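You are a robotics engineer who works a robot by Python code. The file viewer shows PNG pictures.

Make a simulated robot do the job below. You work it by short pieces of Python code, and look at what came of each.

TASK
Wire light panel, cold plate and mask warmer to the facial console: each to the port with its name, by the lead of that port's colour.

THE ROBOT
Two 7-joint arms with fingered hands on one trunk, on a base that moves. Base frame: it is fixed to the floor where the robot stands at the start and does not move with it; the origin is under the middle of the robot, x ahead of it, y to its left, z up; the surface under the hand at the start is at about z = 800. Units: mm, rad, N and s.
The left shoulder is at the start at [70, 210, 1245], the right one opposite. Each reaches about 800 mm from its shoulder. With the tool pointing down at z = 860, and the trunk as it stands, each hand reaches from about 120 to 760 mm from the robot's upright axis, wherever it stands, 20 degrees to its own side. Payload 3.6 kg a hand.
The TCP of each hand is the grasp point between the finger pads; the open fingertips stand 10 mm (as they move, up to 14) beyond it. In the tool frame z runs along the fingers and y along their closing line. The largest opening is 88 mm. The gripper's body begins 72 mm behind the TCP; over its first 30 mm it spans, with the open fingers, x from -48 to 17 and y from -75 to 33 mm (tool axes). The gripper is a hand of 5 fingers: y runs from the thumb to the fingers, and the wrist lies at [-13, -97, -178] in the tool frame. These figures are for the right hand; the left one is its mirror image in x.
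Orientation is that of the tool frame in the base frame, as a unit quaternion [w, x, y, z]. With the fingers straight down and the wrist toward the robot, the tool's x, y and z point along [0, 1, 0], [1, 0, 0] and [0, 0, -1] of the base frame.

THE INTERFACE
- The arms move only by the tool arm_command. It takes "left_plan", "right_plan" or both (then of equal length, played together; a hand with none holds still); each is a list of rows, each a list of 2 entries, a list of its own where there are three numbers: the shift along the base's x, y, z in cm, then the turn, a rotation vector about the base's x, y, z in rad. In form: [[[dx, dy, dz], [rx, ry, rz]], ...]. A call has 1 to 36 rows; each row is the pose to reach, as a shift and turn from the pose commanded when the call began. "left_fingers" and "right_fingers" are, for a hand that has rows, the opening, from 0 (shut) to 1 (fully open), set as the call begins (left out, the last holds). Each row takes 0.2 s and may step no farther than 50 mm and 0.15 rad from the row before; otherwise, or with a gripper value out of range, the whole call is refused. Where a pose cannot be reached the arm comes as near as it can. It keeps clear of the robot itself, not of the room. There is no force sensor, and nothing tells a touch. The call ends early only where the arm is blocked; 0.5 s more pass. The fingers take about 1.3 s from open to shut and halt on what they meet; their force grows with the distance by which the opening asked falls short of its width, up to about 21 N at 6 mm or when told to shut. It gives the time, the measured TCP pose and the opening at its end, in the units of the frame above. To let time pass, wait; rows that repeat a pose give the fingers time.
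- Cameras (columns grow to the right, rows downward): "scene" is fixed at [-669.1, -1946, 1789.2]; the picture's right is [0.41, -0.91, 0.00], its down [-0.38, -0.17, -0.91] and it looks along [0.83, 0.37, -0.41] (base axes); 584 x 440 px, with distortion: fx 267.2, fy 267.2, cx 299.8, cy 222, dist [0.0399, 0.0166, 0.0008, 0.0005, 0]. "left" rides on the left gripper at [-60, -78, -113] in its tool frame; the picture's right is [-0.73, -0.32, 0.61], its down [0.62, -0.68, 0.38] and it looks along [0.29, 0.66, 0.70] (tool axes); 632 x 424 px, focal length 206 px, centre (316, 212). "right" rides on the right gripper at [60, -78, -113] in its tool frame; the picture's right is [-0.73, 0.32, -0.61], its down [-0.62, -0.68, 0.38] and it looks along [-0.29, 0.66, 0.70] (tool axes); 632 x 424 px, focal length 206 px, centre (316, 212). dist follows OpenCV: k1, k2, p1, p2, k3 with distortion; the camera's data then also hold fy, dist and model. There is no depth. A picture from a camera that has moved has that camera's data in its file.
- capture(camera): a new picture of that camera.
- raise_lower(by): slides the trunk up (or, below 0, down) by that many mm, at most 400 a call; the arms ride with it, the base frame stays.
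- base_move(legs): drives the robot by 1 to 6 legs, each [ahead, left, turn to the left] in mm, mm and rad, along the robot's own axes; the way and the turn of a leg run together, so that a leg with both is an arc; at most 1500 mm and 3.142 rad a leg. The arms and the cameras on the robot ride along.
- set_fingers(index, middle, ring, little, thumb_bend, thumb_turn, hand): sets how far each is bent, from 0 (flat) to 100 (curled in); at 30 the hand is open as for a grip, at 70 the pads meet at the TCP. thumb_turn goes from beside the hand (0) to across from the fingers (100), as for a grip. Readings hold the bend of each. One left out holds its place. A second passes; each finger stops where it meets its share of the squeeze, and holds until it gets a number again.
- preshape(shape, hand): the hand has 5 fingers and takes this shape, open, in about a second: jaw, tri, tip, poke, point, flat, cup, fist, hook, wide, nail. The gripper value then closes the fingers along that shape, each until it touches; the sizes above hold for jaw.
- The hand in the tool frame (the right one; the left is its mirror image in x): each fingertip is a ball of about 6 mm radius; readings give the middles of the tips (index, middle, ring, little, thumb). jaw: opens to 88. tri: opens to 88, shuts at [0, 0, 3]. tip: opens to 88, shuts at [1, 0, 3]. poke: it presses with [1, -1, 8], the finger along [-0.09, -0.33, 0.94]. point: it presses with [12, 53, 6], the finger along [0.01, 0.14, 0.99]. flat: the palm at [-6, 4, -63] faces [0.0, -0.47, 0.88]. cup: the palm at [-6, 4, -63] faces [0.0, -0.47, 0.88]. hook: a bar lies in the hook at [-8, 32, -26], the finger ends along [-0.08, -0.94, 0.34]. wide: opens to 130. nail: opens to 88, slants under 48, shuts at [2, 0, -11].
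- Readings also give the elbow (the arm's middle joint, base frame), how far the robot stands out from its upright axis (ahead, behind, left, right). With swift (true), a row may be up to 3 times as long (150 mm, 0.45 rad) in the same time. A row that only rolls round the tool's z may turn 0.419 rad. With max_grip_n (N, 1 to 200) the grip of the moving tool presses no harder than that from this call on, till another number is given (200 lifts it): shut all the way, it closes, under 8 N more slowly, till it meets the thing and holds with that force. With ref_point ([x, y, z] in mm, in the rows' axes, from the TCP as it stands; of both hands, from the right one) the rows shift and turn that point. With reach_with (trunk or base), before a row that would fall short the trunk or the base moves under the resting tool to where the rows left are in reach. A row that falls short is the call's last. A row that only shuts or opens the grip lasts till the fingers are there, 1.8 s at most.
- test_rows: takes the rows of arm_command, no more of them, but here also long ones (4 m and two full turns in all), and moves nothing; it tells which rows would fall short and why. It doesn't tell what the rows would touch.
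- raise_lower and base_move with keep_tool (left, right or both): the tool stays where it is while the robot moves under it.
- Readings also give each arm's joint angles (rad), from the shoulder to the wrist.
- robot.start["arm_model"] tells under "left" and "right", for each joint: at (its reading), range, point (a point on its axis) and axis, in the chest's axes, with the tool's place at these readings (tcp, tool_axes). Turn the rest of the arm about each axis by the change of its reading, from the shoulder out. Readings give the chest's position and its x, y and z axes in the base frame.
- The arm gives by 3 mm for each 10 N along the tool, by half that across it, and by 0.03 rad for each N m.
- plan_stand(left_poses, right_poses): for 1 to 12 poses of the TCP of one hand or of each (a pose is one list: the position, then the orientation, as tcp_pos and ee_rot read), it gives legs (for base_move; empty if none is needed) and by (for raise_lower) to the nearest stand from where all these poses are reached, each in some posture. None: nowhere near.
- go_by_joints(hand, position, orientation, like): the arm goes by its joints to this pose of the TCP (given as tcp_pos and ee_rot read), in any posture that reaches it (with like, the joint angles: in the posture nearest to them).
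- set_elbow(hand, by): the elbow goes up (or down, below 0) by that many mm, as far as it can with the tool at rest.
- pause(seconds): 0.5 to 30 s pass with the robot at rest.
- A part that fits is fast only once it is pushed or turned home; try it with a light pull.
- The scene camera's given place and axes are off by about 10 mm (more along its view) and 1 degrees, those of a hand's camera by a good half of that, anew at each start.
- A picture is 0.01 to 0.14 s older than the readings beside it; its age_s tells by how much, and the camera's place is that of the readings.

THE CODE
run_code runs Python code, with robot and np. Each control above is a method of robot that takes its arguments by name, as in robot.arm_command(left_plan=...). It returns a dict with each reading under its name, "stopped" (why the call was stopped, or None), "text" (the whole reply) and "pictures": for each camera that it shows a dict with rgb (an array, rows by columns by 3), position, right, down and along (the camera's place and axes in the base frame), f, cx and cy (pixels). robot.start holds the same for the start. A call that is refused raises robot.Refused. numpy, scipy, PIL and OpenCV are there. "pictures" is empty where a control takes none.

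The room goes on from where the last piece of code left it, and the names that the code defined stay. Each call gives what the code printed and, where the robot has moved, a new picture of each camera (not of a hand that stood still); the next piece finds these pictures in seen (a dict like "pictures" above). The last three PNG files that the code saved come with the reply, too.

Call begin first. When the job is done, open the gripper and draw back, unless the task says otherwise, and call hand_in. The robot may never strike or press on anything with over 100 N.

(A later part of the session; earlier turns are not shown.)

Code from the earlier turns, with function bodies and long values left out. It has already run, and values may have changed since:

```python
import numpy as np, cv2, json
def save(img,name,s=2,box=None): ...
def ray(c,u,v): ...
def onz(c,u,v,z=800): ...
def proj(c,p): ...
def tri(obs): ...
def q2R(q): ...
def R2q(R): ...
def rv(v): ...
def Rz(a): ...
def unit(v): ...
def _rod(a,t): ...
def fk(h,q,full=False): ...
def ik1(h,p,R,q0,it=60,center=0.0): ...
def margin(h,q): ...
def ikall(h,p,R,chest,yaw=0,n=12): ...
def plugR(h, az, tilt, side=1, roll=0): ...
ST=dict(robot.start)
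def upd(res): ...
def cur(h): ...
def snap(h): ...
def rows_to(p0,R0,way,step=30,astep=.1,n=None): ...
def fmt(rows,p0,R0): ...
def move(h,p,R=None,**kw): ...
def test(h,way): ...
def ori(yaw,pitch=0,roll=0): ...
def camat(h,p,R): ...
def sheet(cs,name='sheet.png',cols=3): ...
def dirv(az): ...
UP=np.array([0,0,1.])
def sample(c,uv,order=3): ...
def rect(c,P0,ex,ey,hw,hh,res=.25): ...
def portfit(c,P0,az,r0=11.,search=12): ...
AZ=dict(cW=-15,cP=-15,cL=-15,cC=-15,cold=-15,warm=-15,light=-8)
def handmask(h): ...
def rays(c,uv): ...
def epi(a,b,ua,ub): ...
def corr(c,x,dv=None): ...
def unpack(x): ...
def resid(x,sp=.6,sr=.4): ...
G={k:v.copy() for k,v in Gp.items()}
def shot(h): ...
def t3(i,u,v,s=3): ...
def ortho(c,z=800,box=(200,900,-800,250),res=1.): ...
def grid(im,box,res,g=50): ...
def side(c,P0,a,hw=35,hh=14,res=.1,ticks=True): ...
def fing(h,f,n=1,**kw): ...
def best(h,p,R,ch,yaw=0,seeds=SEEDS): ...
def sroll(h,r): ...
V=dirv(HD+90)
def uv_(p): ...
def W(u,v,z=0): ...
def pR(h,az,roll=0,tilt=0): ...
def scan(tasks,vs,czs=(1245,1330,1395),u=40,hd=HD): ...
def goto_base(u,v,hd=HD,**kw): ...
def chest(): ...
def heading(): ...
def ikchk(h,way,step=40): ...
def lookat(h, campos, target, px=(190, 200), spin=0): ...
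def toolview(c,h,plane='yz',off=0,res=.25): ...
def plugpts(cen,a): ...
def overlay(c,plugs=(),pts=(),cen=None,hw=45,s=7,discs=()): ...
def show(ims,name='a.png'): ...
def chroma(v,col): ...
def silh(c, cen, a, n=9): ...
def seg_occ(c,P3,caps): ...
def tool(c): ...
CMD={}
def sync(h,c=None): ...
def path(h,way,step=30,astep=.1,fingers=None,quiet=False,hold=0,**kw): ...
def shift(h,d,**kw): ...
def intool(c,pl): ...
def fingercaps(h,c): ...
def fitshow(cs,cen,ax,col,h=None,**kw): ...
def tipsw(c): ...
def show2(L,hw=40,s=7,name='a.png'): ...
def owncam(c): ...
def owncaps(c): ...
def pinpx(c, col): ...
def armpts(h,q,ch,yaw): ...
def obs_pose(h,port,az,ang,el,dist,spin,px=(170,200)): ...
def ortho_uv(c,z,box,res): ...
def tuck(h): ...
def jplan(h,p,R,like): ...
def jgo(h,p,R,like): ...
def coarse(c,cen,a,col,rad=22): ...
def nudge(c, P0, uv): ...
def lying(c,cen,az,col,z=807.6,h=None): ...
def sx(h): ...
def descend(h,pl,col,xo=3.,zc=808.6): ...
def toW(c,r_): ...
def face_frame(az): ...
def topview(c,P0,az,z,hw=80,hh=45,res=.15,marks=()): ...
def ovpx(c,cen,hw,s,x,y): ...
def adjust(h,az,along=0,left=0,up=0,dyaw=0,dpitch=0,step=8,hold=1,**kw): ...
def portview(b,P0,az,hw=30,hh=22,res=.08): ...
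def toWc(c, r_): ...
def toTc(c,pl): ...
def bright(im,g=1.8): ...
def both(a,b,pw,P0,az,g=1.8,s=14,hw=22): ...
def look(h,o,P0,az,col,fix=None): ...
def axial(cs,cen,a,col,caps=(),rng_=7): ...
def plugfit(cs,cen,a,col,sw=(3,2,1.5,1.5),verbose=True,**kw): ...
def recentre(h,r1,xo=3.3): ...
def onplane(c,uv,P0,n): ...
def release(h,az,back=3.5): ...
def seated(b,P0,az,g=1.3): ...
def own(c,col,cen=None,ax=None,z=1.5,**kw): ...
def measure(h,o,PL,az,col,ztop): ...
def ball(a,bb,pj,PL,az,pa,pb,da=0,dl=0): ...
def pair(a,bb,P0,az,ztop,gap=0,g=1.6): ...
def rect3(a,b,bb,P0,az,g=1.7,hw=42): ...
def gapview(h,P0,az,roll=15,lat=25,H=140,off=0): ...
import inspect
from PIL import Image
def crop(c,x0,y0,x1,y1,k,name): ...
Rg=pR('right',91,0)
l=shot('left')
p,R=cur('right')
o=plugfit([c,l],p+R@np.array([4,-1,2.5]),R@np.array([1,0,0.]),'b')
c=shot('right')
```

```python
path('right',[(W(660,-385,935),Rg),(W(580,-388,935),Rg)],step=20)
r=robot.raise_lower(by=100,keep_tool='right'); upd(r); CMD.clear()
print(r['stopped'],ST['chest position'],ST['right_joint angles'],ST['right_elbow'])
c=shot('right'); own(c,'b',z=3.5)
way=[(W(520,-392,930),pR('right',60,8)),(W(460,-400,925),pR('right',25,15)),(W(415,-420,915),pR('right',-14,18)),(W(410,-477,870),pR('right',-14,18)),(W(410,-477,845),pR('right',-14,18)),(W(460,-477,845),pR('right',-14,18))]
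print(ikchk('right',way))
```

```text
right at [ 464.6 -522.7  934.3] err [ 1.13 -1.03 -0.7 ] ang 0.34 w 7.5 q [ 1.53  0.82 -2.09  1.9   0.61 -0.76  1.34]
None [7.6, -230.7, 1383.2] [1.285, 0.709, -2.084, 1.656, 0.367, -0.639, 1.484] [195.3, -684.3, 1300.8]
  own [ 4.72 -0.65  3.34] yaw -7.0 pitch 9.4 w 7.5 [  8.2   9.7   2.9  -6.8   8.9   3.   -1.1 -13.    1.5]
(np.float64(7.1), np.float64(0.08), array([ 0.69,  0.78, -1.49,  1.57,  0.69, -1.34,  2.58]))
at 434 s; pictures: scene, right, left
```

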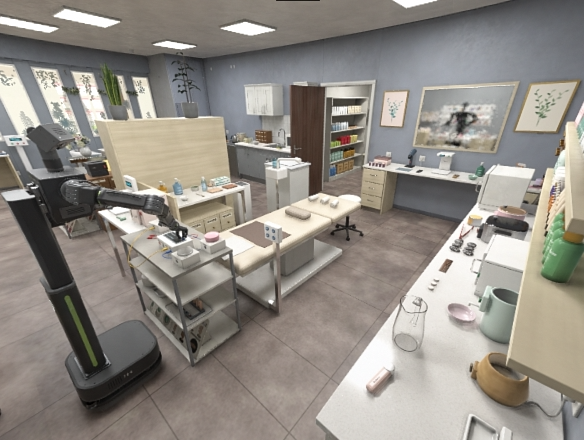

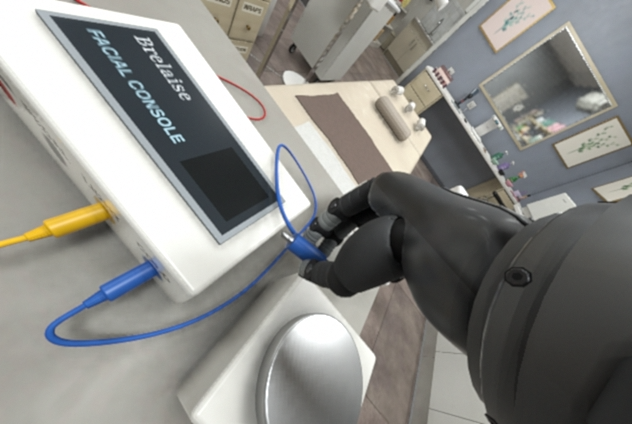

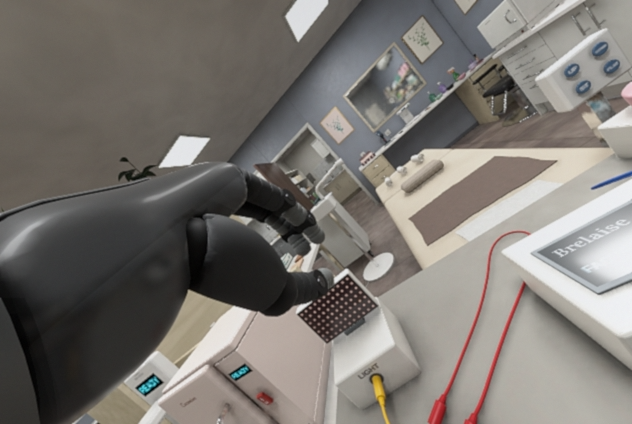

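```python
print({k:np.round(v['range'],2).tolist() for k,v in zip(range(7),robot.start['arm_model']['right']['joints'])} if 'joints' in robot.start['arm_model']['right'] else robot.start['arm_model']['right'])
for roll in (18,25,30):
  for zz in (925,):
    way=[(W(530,-420,930),pR('right',60,roll*0.5)),(W(480,-445,zz),pR('right',25,roll)),(W(425,-470,zz-25),pR('right',-14,roll)),(W(410,-477,870),pR('right',-14,roll)),(W(410,-477,845),pR('right',-14,roll)),(W(460,-477,845),pR('right',-14,roll))]
    print(roll,ikchk('right',way)); test('right',way)
```

```text
{'at': [-1.12521, 1.06046, 1.62141, 2.2047, 1.57656, -1.41197, 0.12514], 'range': [[-1.15192, 2.96706], [-0.40143, 2.56563], [-2.56563, 2.56563], [0.03491, 2.51327], [-2.86234, 2.86234], [-1.41372, 1.41372], [-3.00197, 3.00197]], 'point': [[67.8, -140.5, 0.5], [67.8, -208.4, 0.6], [27.2, -288.7, -18.7], [-45.1, -490.3, -51.5], [39.4, -507.6, -5.8], [212.9, -483.0, 86.4], [246.1, -483.0, 42.6]], 'axis': [[0.0, -1.0, 0.0015], [-0.4327, 0.0014, 0.9016], [-0.4404, -0.8729, -0.21], [-0.4719, 0.026, 0.8813], [0.8763, 0.1244, 0.4655], [0.1002, -0.992, 0.0765], [0.604, -0.0004, -0.797]], 'slides': [False, False, False, False, False, False, False], 'tcp': [310.3, -470.5, -91.2], 'tool_axes': [[-0.0007, 1.0, -0.0011], [1.0, 0.0008, 0.0027], [0.0027, -0.0011, -1.0]]}
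18 (np.float64(0.0), np.float64(0.07), array([ 0.69,  0.78, -1.49,  1.57,  0.69, -1.34,  2.58]))
every row is in reach
right fingertips at the last pose, as now bent (base frame): [[331.0, -587.0, 840.0], [316.0, -584.0, 840.0], [301.0, -586.0, 899.0], [291.0, -584.0, 903.0], [328.0, -565.0, 848.0]]
25 (np.float64(0.0), np.float64(0.16), array([ 0.59,  0.82, -1.34,  1.58,  0.73, -1.25,  2.46]))
every row is in reach
right fingertips at the last pose, as now bent (base frame): [[331.0, -587.0, 839.0], [317.0, -583.0, 839.0], [300.0, -592.0, 897.0], [290.0, -591.0, 901.0], [328.0, -566.0, 849.0]]
30 (np.float64(0.0), np.float64(0.23), array([ 0.54,  0.84, -1.26,  1.57,  0.79, -1.19,  2.38]))
every row is in reach
right fingertips at the last pose, as now bent (base frame): [[331.0, -586.0, 838.0], [317.0, -582.0, 838.0], [299.0, -596.0, 895.0], [289.0, -596.0, 899.0], [328.0, -566.0, 850.0]]
at 434 s; pictures: scene
```

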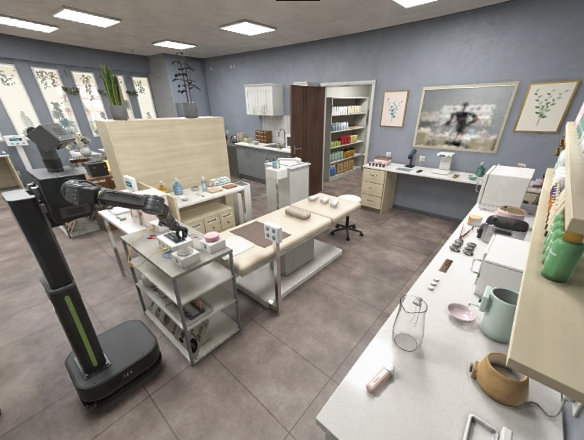

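```python
roll=24
way=[(W(500,-395,925),pR('right',80,5)),(W(430,-395,915),pR('right',60,14)),(W(400,-430,900),pR('right',25,roll)),(W(395,-477,885),pR('right',-14,roll))]
print(ikchk('right',way)); test('right',way)
path('right',way[:2],step=20)
c=shot('right'); own(c,'b',z=3.5)
Image.fromarray(c['rgb']).resize((1264,848),Image.LANCZOS).save('r.png')
```

```text
(np.float64(0.0), np.float64(0.08), array([ 0.58,  1.  , -1.42,  1.92,  0.68, -1.34,  2.65]))
every row is in reach
right fingertips at the last pose, as now bent (base frame): [[268.0, -570.0, 879.0], [254.0, -567.0, 879.0], [237.0, -575.0, 937.0], [227.0, -574.0, 941.0], [265.0, -549.0, 889.0]]
right at [ 316.6 -491.3  914.5] err [ 0.05 -0.67 -0.5 ] ang 0.24 w 7.5 q [ 1.08  0.81 -2.    2.01  0.41 -1.18  1.92]
  own [ 5.03 -0.87  3.48] yaw -6.2 pitch 9.1 w 7.5 [  8.2   9.7   2.9  -6.8   8.9   3.   -1.1 -13.    1.5]
at 437 s; pictures: scene, right, r.png
```

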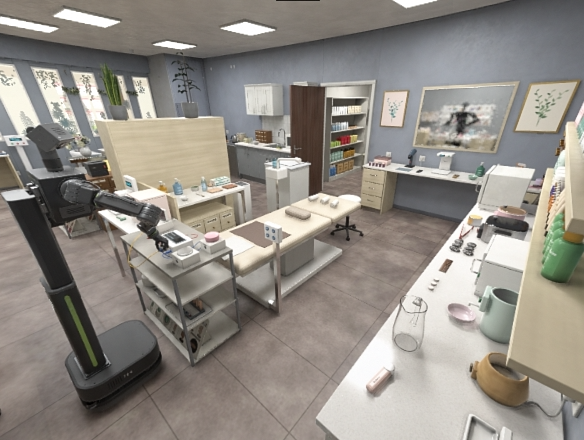

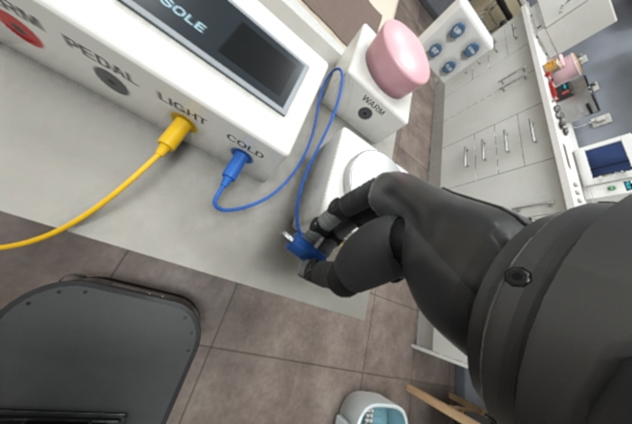

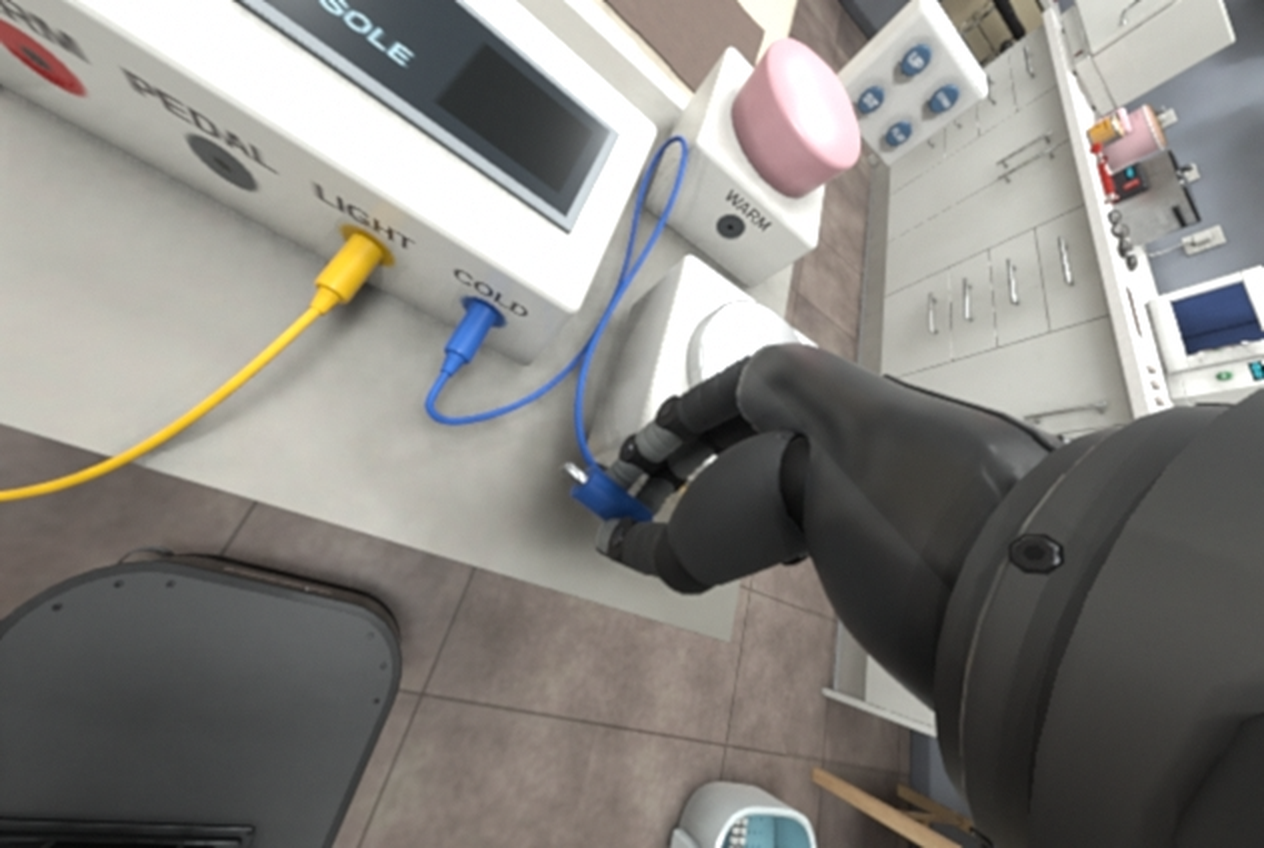

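```python
path('right',[(W(420,-395,875),pR('right',55,18))],step=20)
r=goto_base(-70,-222); CMD.clear()
c0=shot('right')
way=[(W(280,-430,870),pR('right',25,roll)),(W(275,-477,855),pR('right',-14,roll))]
print(ikchk('right',way)); test('right',way)
path('right',way,step=20)
c=shot('right'); own(c,'b',z=3.5)
Image.fromarray(c0['rgb']).resize((1264,848),Image.LANCZOS).save('r0.png')
Image.fromarray(c['rgb']).resize((1264,848),Image.LANCZOS).save('r.png')
```

```text
right at [ 307.2 -487.7  877. ] err [0.33 0.41 2.  ] ang 0.37 w 7.5 q [ 1.02  0.76 -2.    1.89  0.46 -1.11  1.97]
base [ -67.79 -224.54] -15.1 out [433.0, 267.0, 360.0, 476.0]
(np.float64(0.0), np.float64(0.1), array([ 0.48,  0.92, -1.32,  1.79,  0.63, -1.31,  2.58]))
every row is in reach
right fingertips at the last pose, as now bent (base frame): [[152.0, -539.0, 849.0], [137.0, -536.0, 849.0], [121.0, -544.0, 907.0], [111.0, -543.0, 911.0], [149.0, -518.0, 858.0]]
right at [ 144.8 -529.7  855.9] err [-1.08  1.22  0.9 ] ang 0.37 w 7.5 q [ 0.81  0.92 -1.75  1.81  0.72 -1.19  2.76]
  own [ 4.74 -1.04  3.66] yaw -6.3 pitch 9.7 w 7.5 [  8.2   9.7   2.9  -6.8   8.9   3.   -1.1 -13.    1.5]
at 443 s; pictures: scene, right, left, r0.png, r.png
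```

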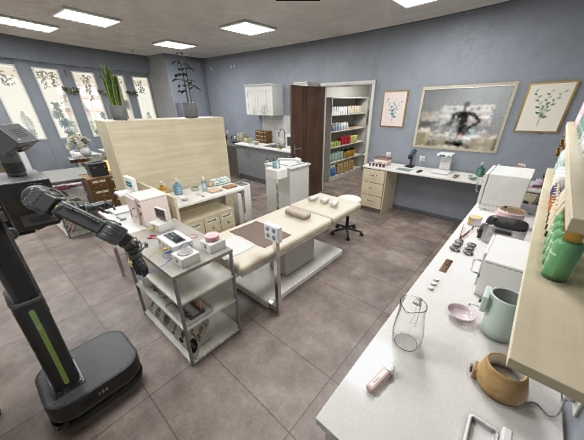

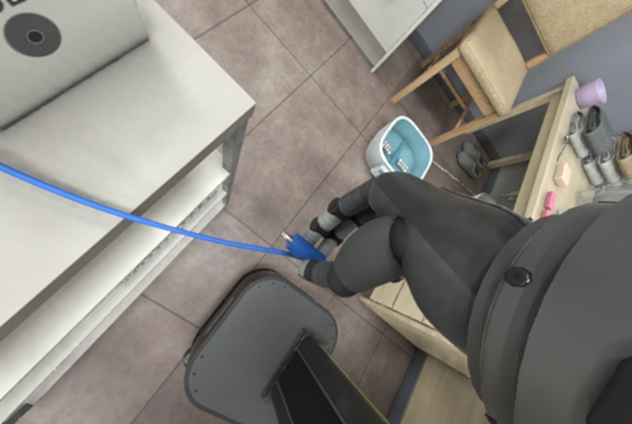

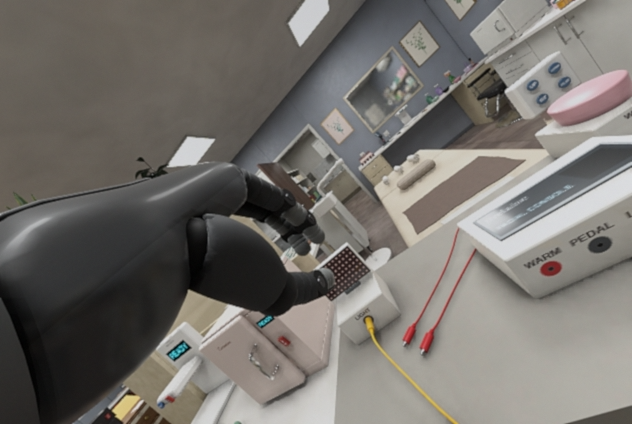

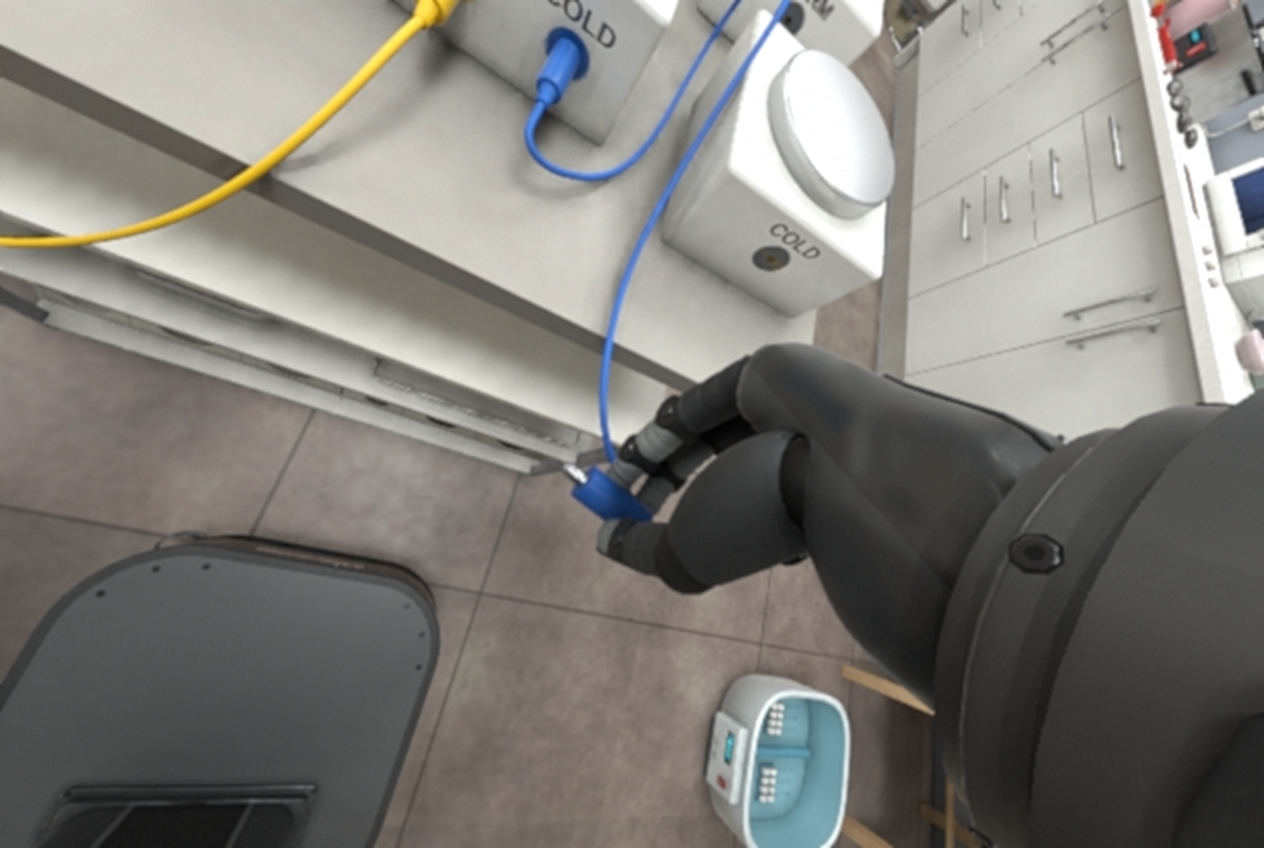

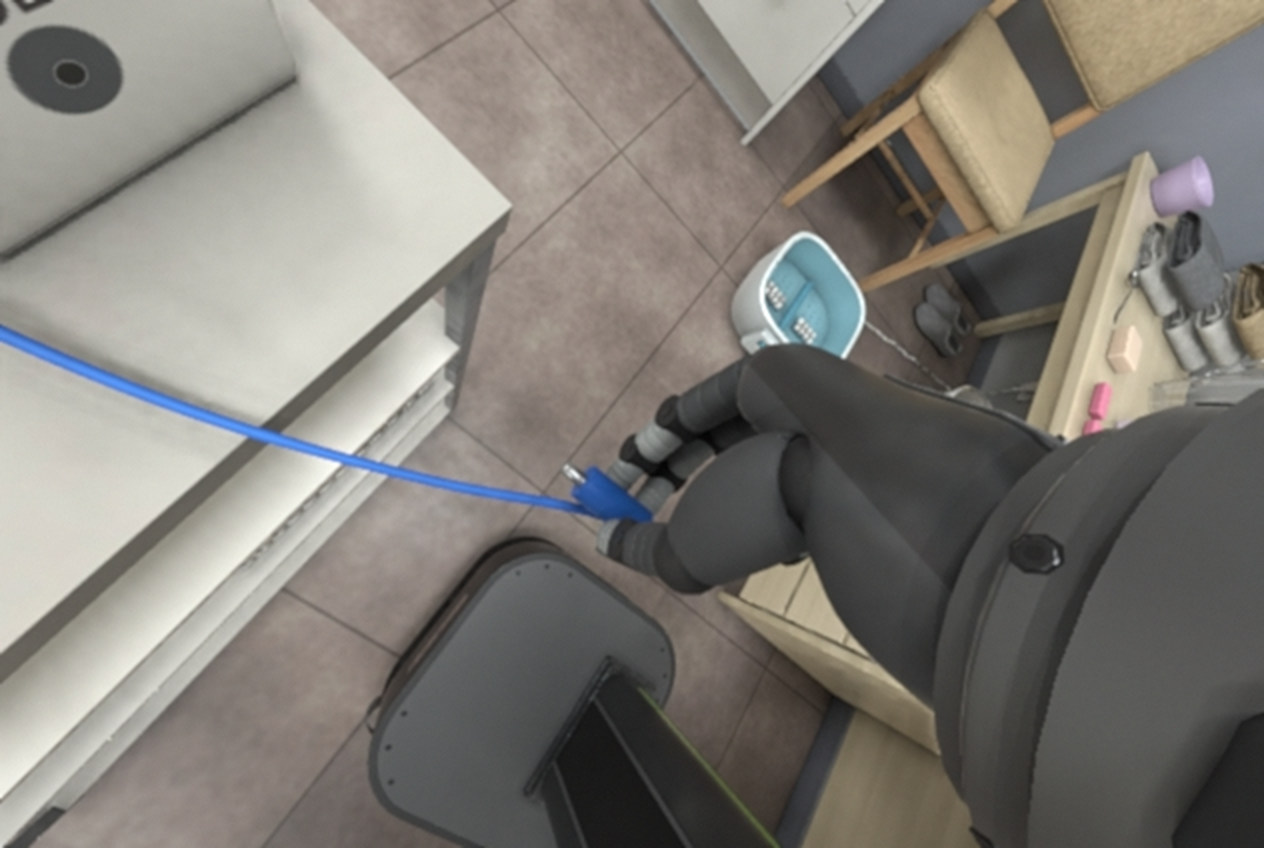

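```python
r=goto_base(55,-228); CMD.clear()
print(uv_(cur('right')[0]))
c=shot('right'); own(c,'b',z=3.5)
print(G['cold'],uv_(G['cold']),AZ['cold'])
o=portfit(c,G['cold'],AZ['cold'],search=15); print(o)
po,Ro=obs_pose('left',G['cold'],AZ['cold'],-48,24,280,35)
print(uv_(po),uv_(cur('left')[0]), uv_(po+Ro@np.array([-60,-78,-113])), uv_(po+Ro@np.array([13,-97,-178])))
print(ikchk('left',[(po,Ro)])); test('left',[(po,Ro)])
Image.fromarray(c['rgb']).resize((1264,848),Image.LANCZOS).save('r.png')
```

```text
base [  52.46 -231.14] -14.9 out [432.0, 267.0, 360.0, 508.0]
[ 392.71 -480.94  854.3 ]
  own [ 4.7  -1.1   3.49] yaw -4.2 pitch 6.8 w 7.5 [  8.2   9.7   2.9  -6.8   8.9   3.   -1.1 -13.    1.5]
[ 338.86 -580.14  841.43] [ 474.15 -475.99  841.43] -14.0
{'uv': array([216.23, 189.17]), 'P': array([ 338.66, -580.91,  833.8 ]), 'r': np.float64(12.061370042560732), 'sc': np.float32(0.85249805), 'rms': np.float64(1.355475190130295)}
[ 445.9  -313.43  927.1 ] [ 464.28   10.78 1110.4 ] [ 301.01 -287.7   955.32] [ 293.85 -195.39  991.97]
(np.float64(0.0), np.float64(0.37), array([-0.28, -0.03, -0.56,  1.58, -0.68,  0.04,  0.47]))
every row is in reach
left fingertips at the last pose, as now bent (base frame): [[354.0, -430.0, 935.0], [365.0, -421.0, 936.0], [343.0, -375.0, 959.0], [348.0, -365.0, 961.0], [346.0, -408.0, 915.0]]
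at 445 s; pictures: scene, right, left, r.png
```

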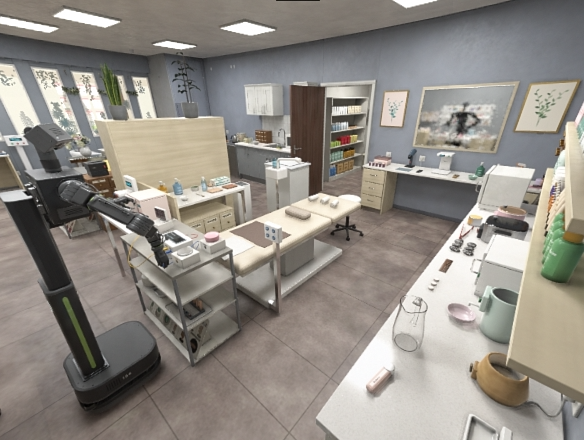

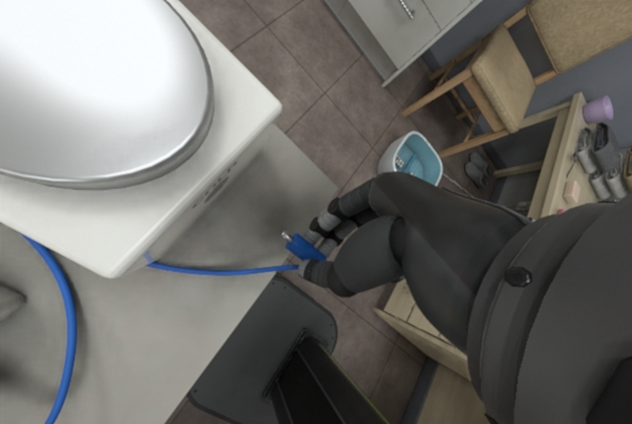

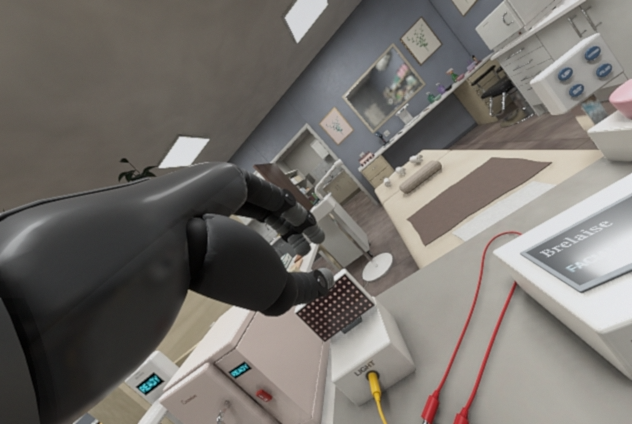

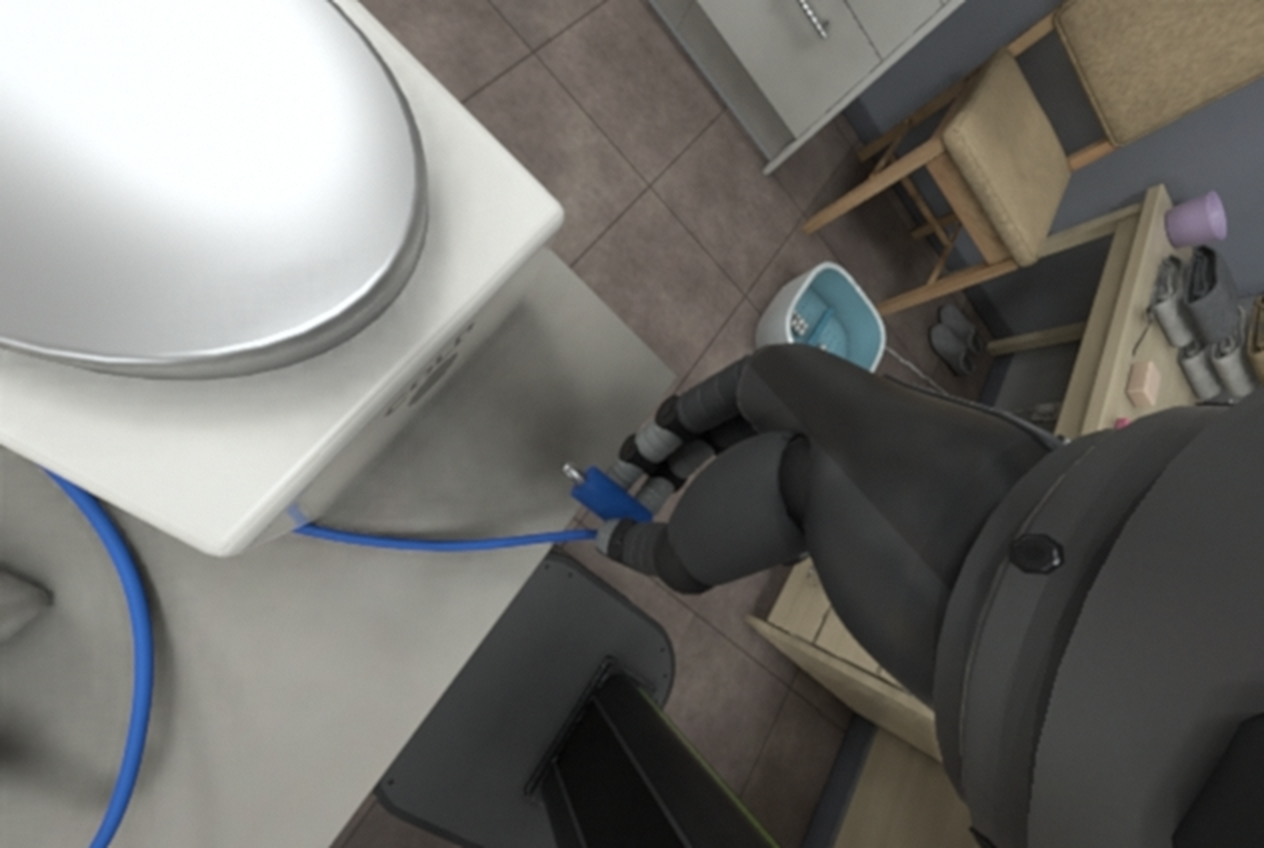

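```python
path('left',[(po+UP*90+V*80,Ro),(po,Ro)],step=40)
l=shot('left'); c=shot('right')
o=portfit(l,G['cold'],AZ['cold'],search=15); print(o)
Image.fromarray(l['rgb']).resize((1264,848),Image.LANCZOS).save('l.png')
```

```text
left at [ 349.8 -415.6  927.1] err [-2.7   0.11  0.  ] ang 0.03 w 17.4 q [-0.29 -0.01 -0.56  1.59 -0.27  0.04  0.07]
{'uv': array([467.66, 203.71]), 'P': array([ 338.91, -579.92,  840.54]), 'r': np.float64(11.885049607046879), 'sc': np.float32(0.8943325), 'rms': np.float64(0.08804751065933356)}
at 449 s; pictures: scene, left, l.png
```

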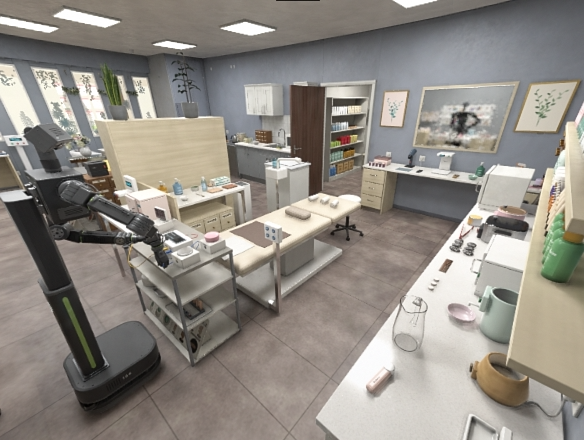

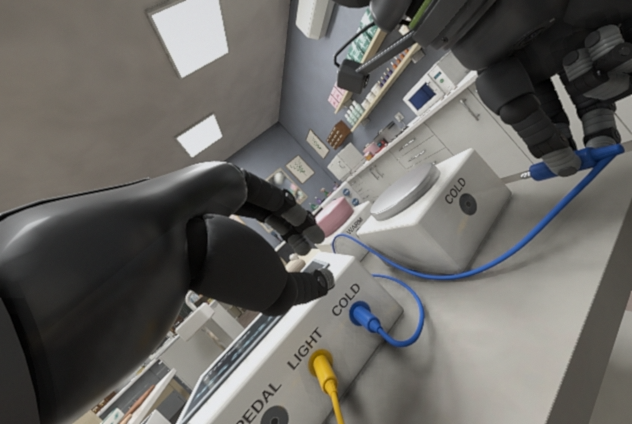

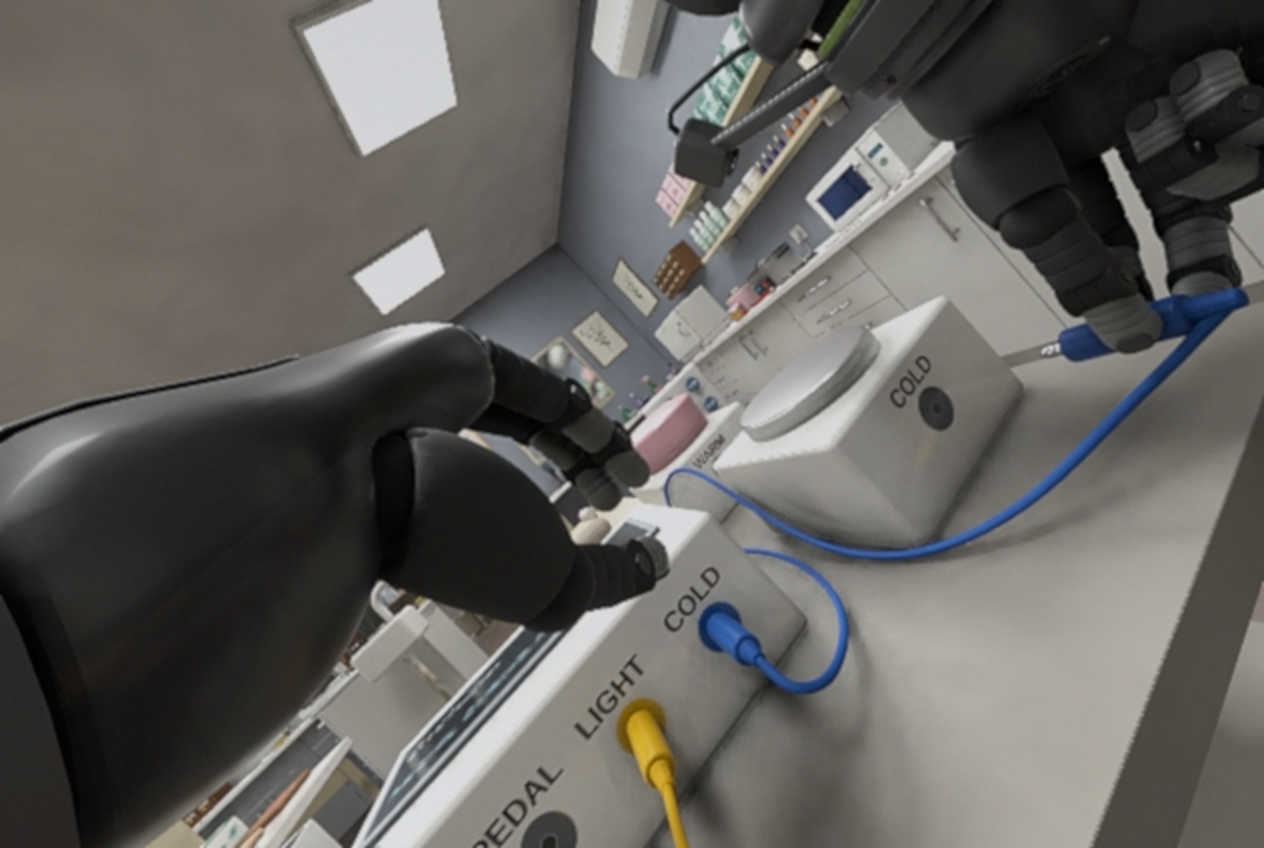

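```python
az=AZ['cold']; PL=(G['cold']+o['P'])/2
d,l_=face_frame(az)
Ri=pR('right',az,roll)
pin_t=np.array([3.5+25,-0.8,3.0])
tcp=PL-d*25-Ri@pin_t
move('right',tcp,Ri,step=10,hold=2)
a,bb,pj=measure('right','left',PL,az,'b',874)
```

```text
right at [ 284.4 -567.3  842.3] err [-2.1   1.68 -1.1 ] ang 0.09 w 7.5 q [ 0.81  0.85 -1.73  1.68  0.77 -1.17  2.7 ]
  own [ 5.64 -2.07  1.95] yaw -5.1 pitch 8.6 w 7.5 [  8.2   9.7   2.9  -6.8   8.9   3.   -1.1 -13.    1.5]
port [ 0.01  0.03 -0.33] 11.85 0.13
plug [ 291.38 -566.84  841.85] az -15.1 el -2.1 n 29 rms 0.36 bias -0.01 
tip [-24.3    0.8   -0.07] cam 6.094288094318172 985.1737445911253 (array([ 5.14, -2.03,  2.18]), array([1.  , 0.03, 0.02]))
at 450 s; pictures: scene, right, a.png, b.png
```

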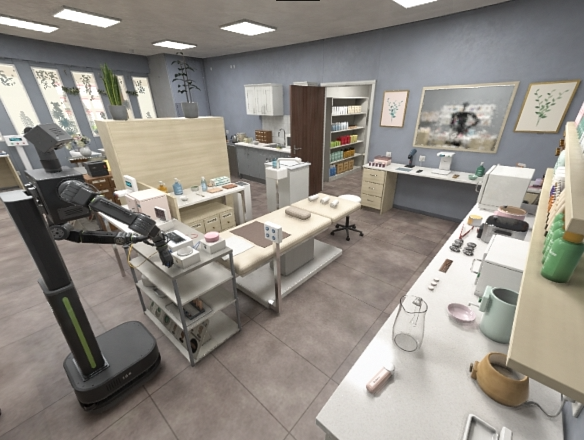

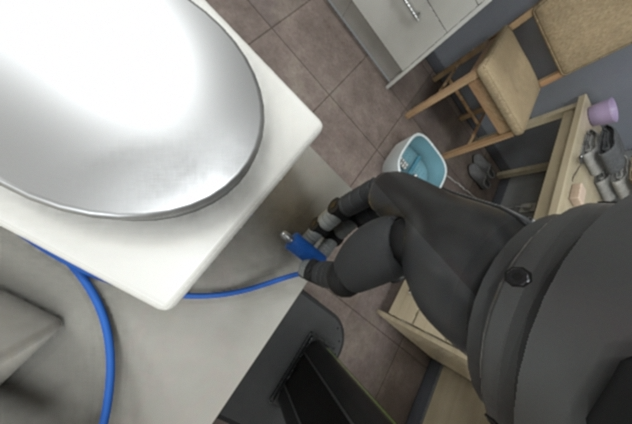

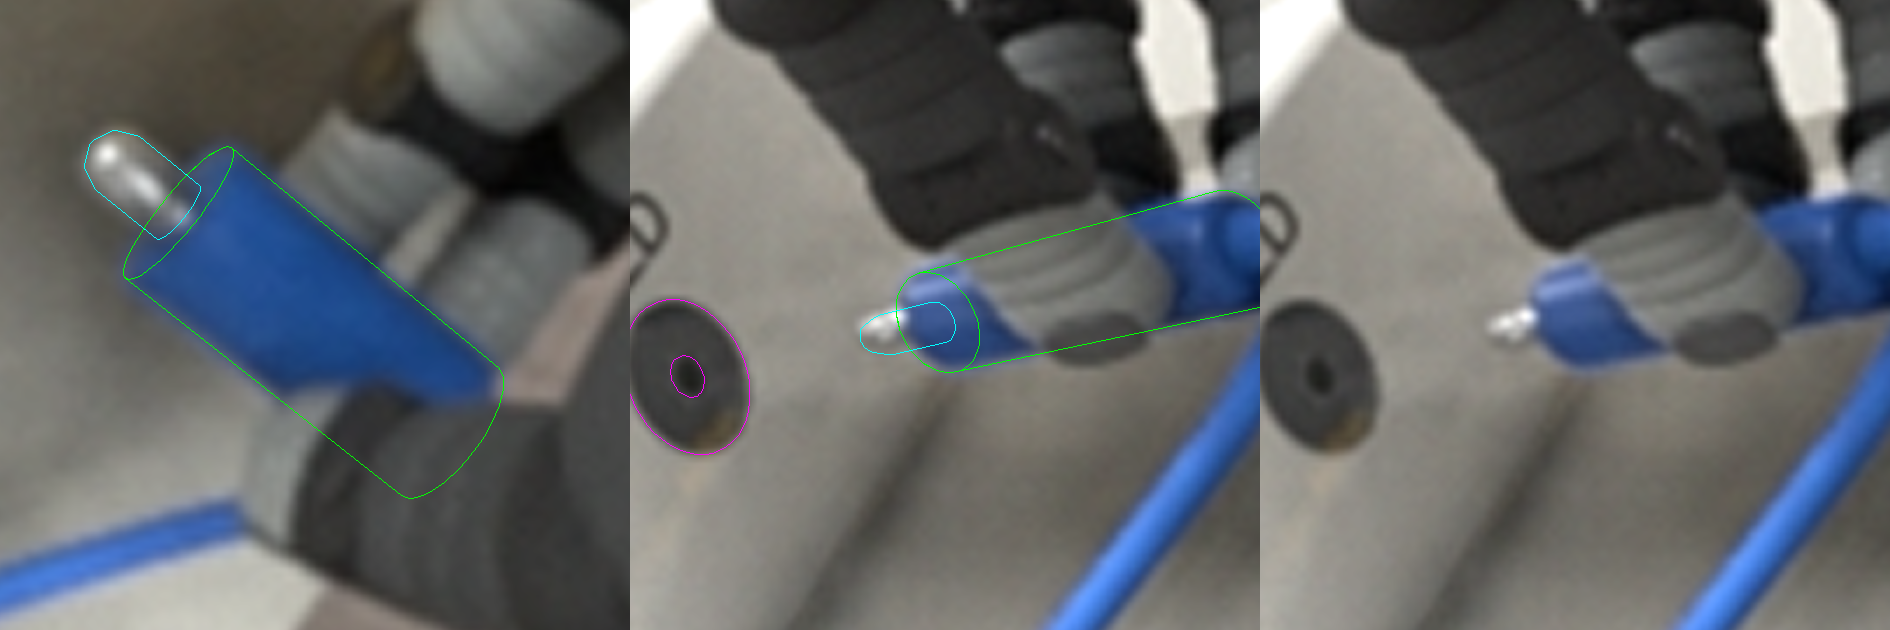

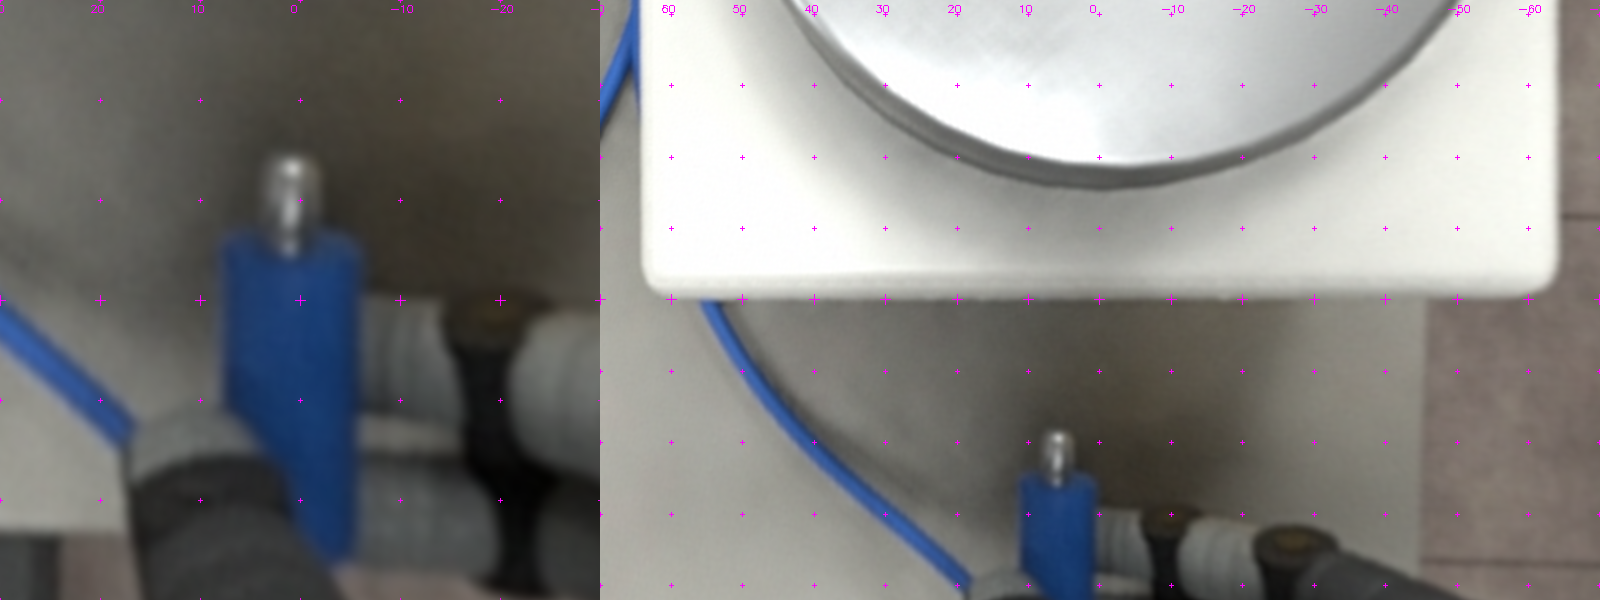

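```python
adjust('right',az,along=19,left=-0.8,up=0.0,dyaw=0.5,dpitch=1.0,step=6,hold=2)
a,bb,pj=measure('right','left',PL,az,'b',874)
```

```text
right at [ 303.9 -574.1  843. ] err [-0.79  0.49  0.09] ang 0.42 w 7.5 q [ 0.83  0.83 -1.71  1.63  0.78 -1.16  2.66]
  own [ 3.44 -2.24  2.05] yaw 11.9 pitch -15.2 w 7.5 [  8.2   9.7   2.9  -6.8   8.9   3.   -1.1 -13.    1.5]
port [ 0.03  0.11 -0.33] 11.85 0.43
plug [ 309.53 -574.07  842.11] az -14.2 el 0.1 n 28 rms 0.48 bias 0.04 
tip [-4.92 -1.4   1.17] cam 23.46808731797508 985.8809559095497 (array([ 4.96, -2.09,  1.93]), array([1.  , 0.02, 0.  ]))
at 452 s; pictures: scene, right, a.png, b.png
```

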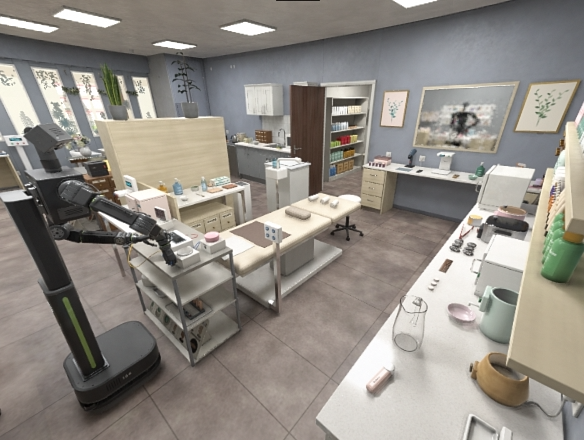

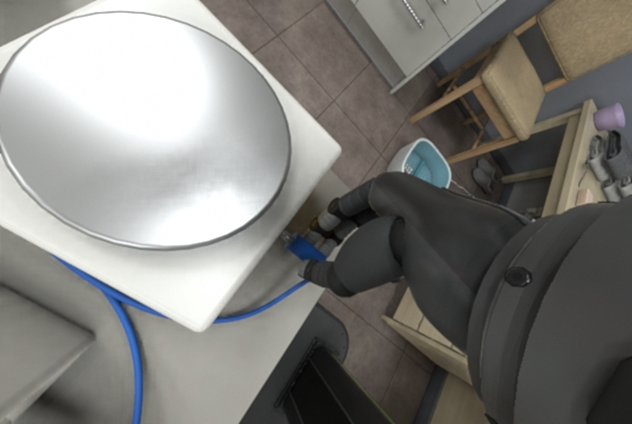

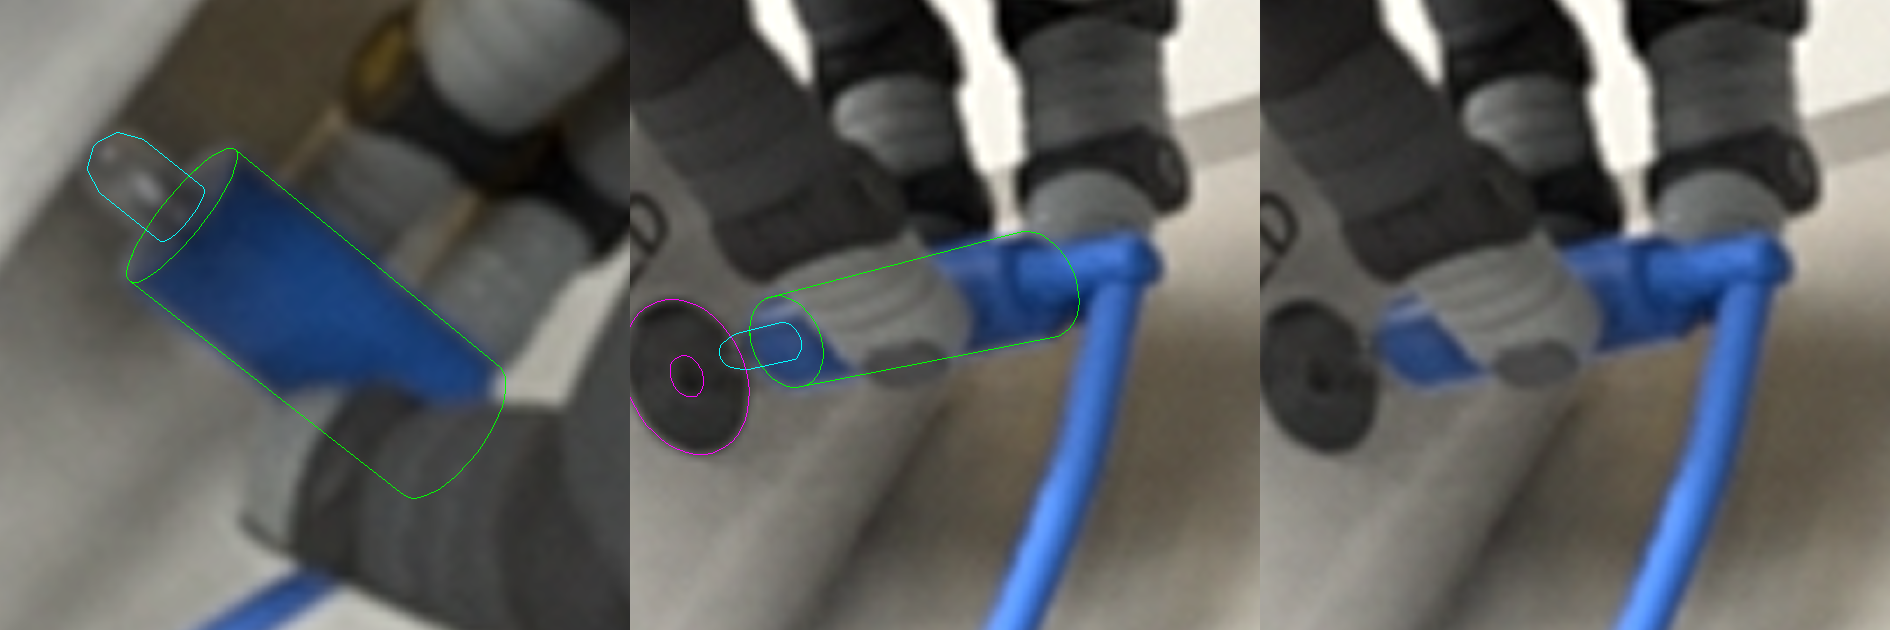

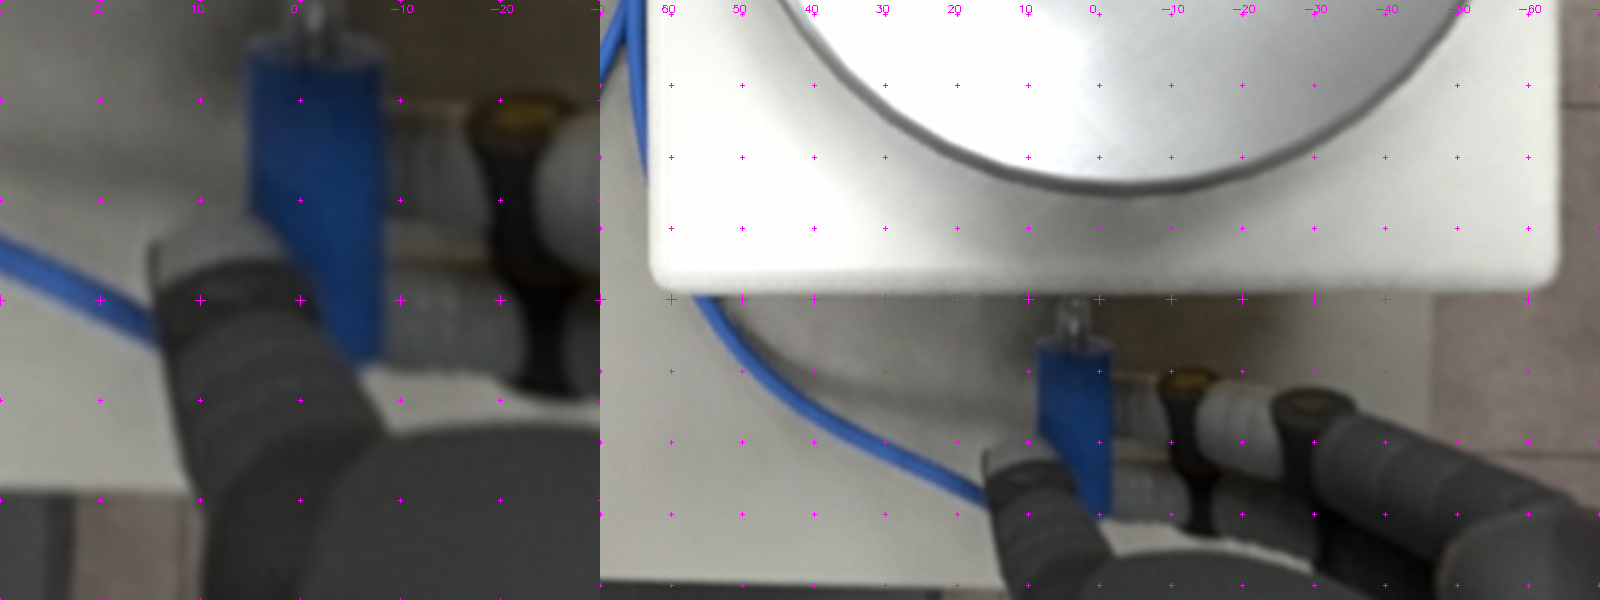

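```python
adjust('right',az,along=3,left=0.9,up=-1.5,step=3,hold=2)
a,bb,pj=measure('right','left',PL,az,'b',874)
```

```text
right at [ 308.  -574.8  842. ] err [ 0.18 -0.36  0.59] ang 0.23 w 7.5 q [ 0.83  0.82 -1.71  1.62  0.79 -1.16  2.65]
  own [ 5.01 -1.72  2.28] yaw -12.2 pitch 18.9 w 7.5 [  8.2   9.7   2.9  -6.8   8.9   3.   -1.1 -13.    1.5]
port [ 0.05  0.2  -0.27] 11.85 0.9
plug [ 311.88 -572.8   841.79] az -14.5 el 0.6 n 25 rms 0.52 bias 0.17 
tip [-2.95  0.26  1.05] cam 25.85831133959021 985.277330526723 (array([ 4.84, -2.37,  1.78]), array([ 1.  ,  0.02, -0.01]))
at 453 s; pictures: scene, right, a.png, b.png
```

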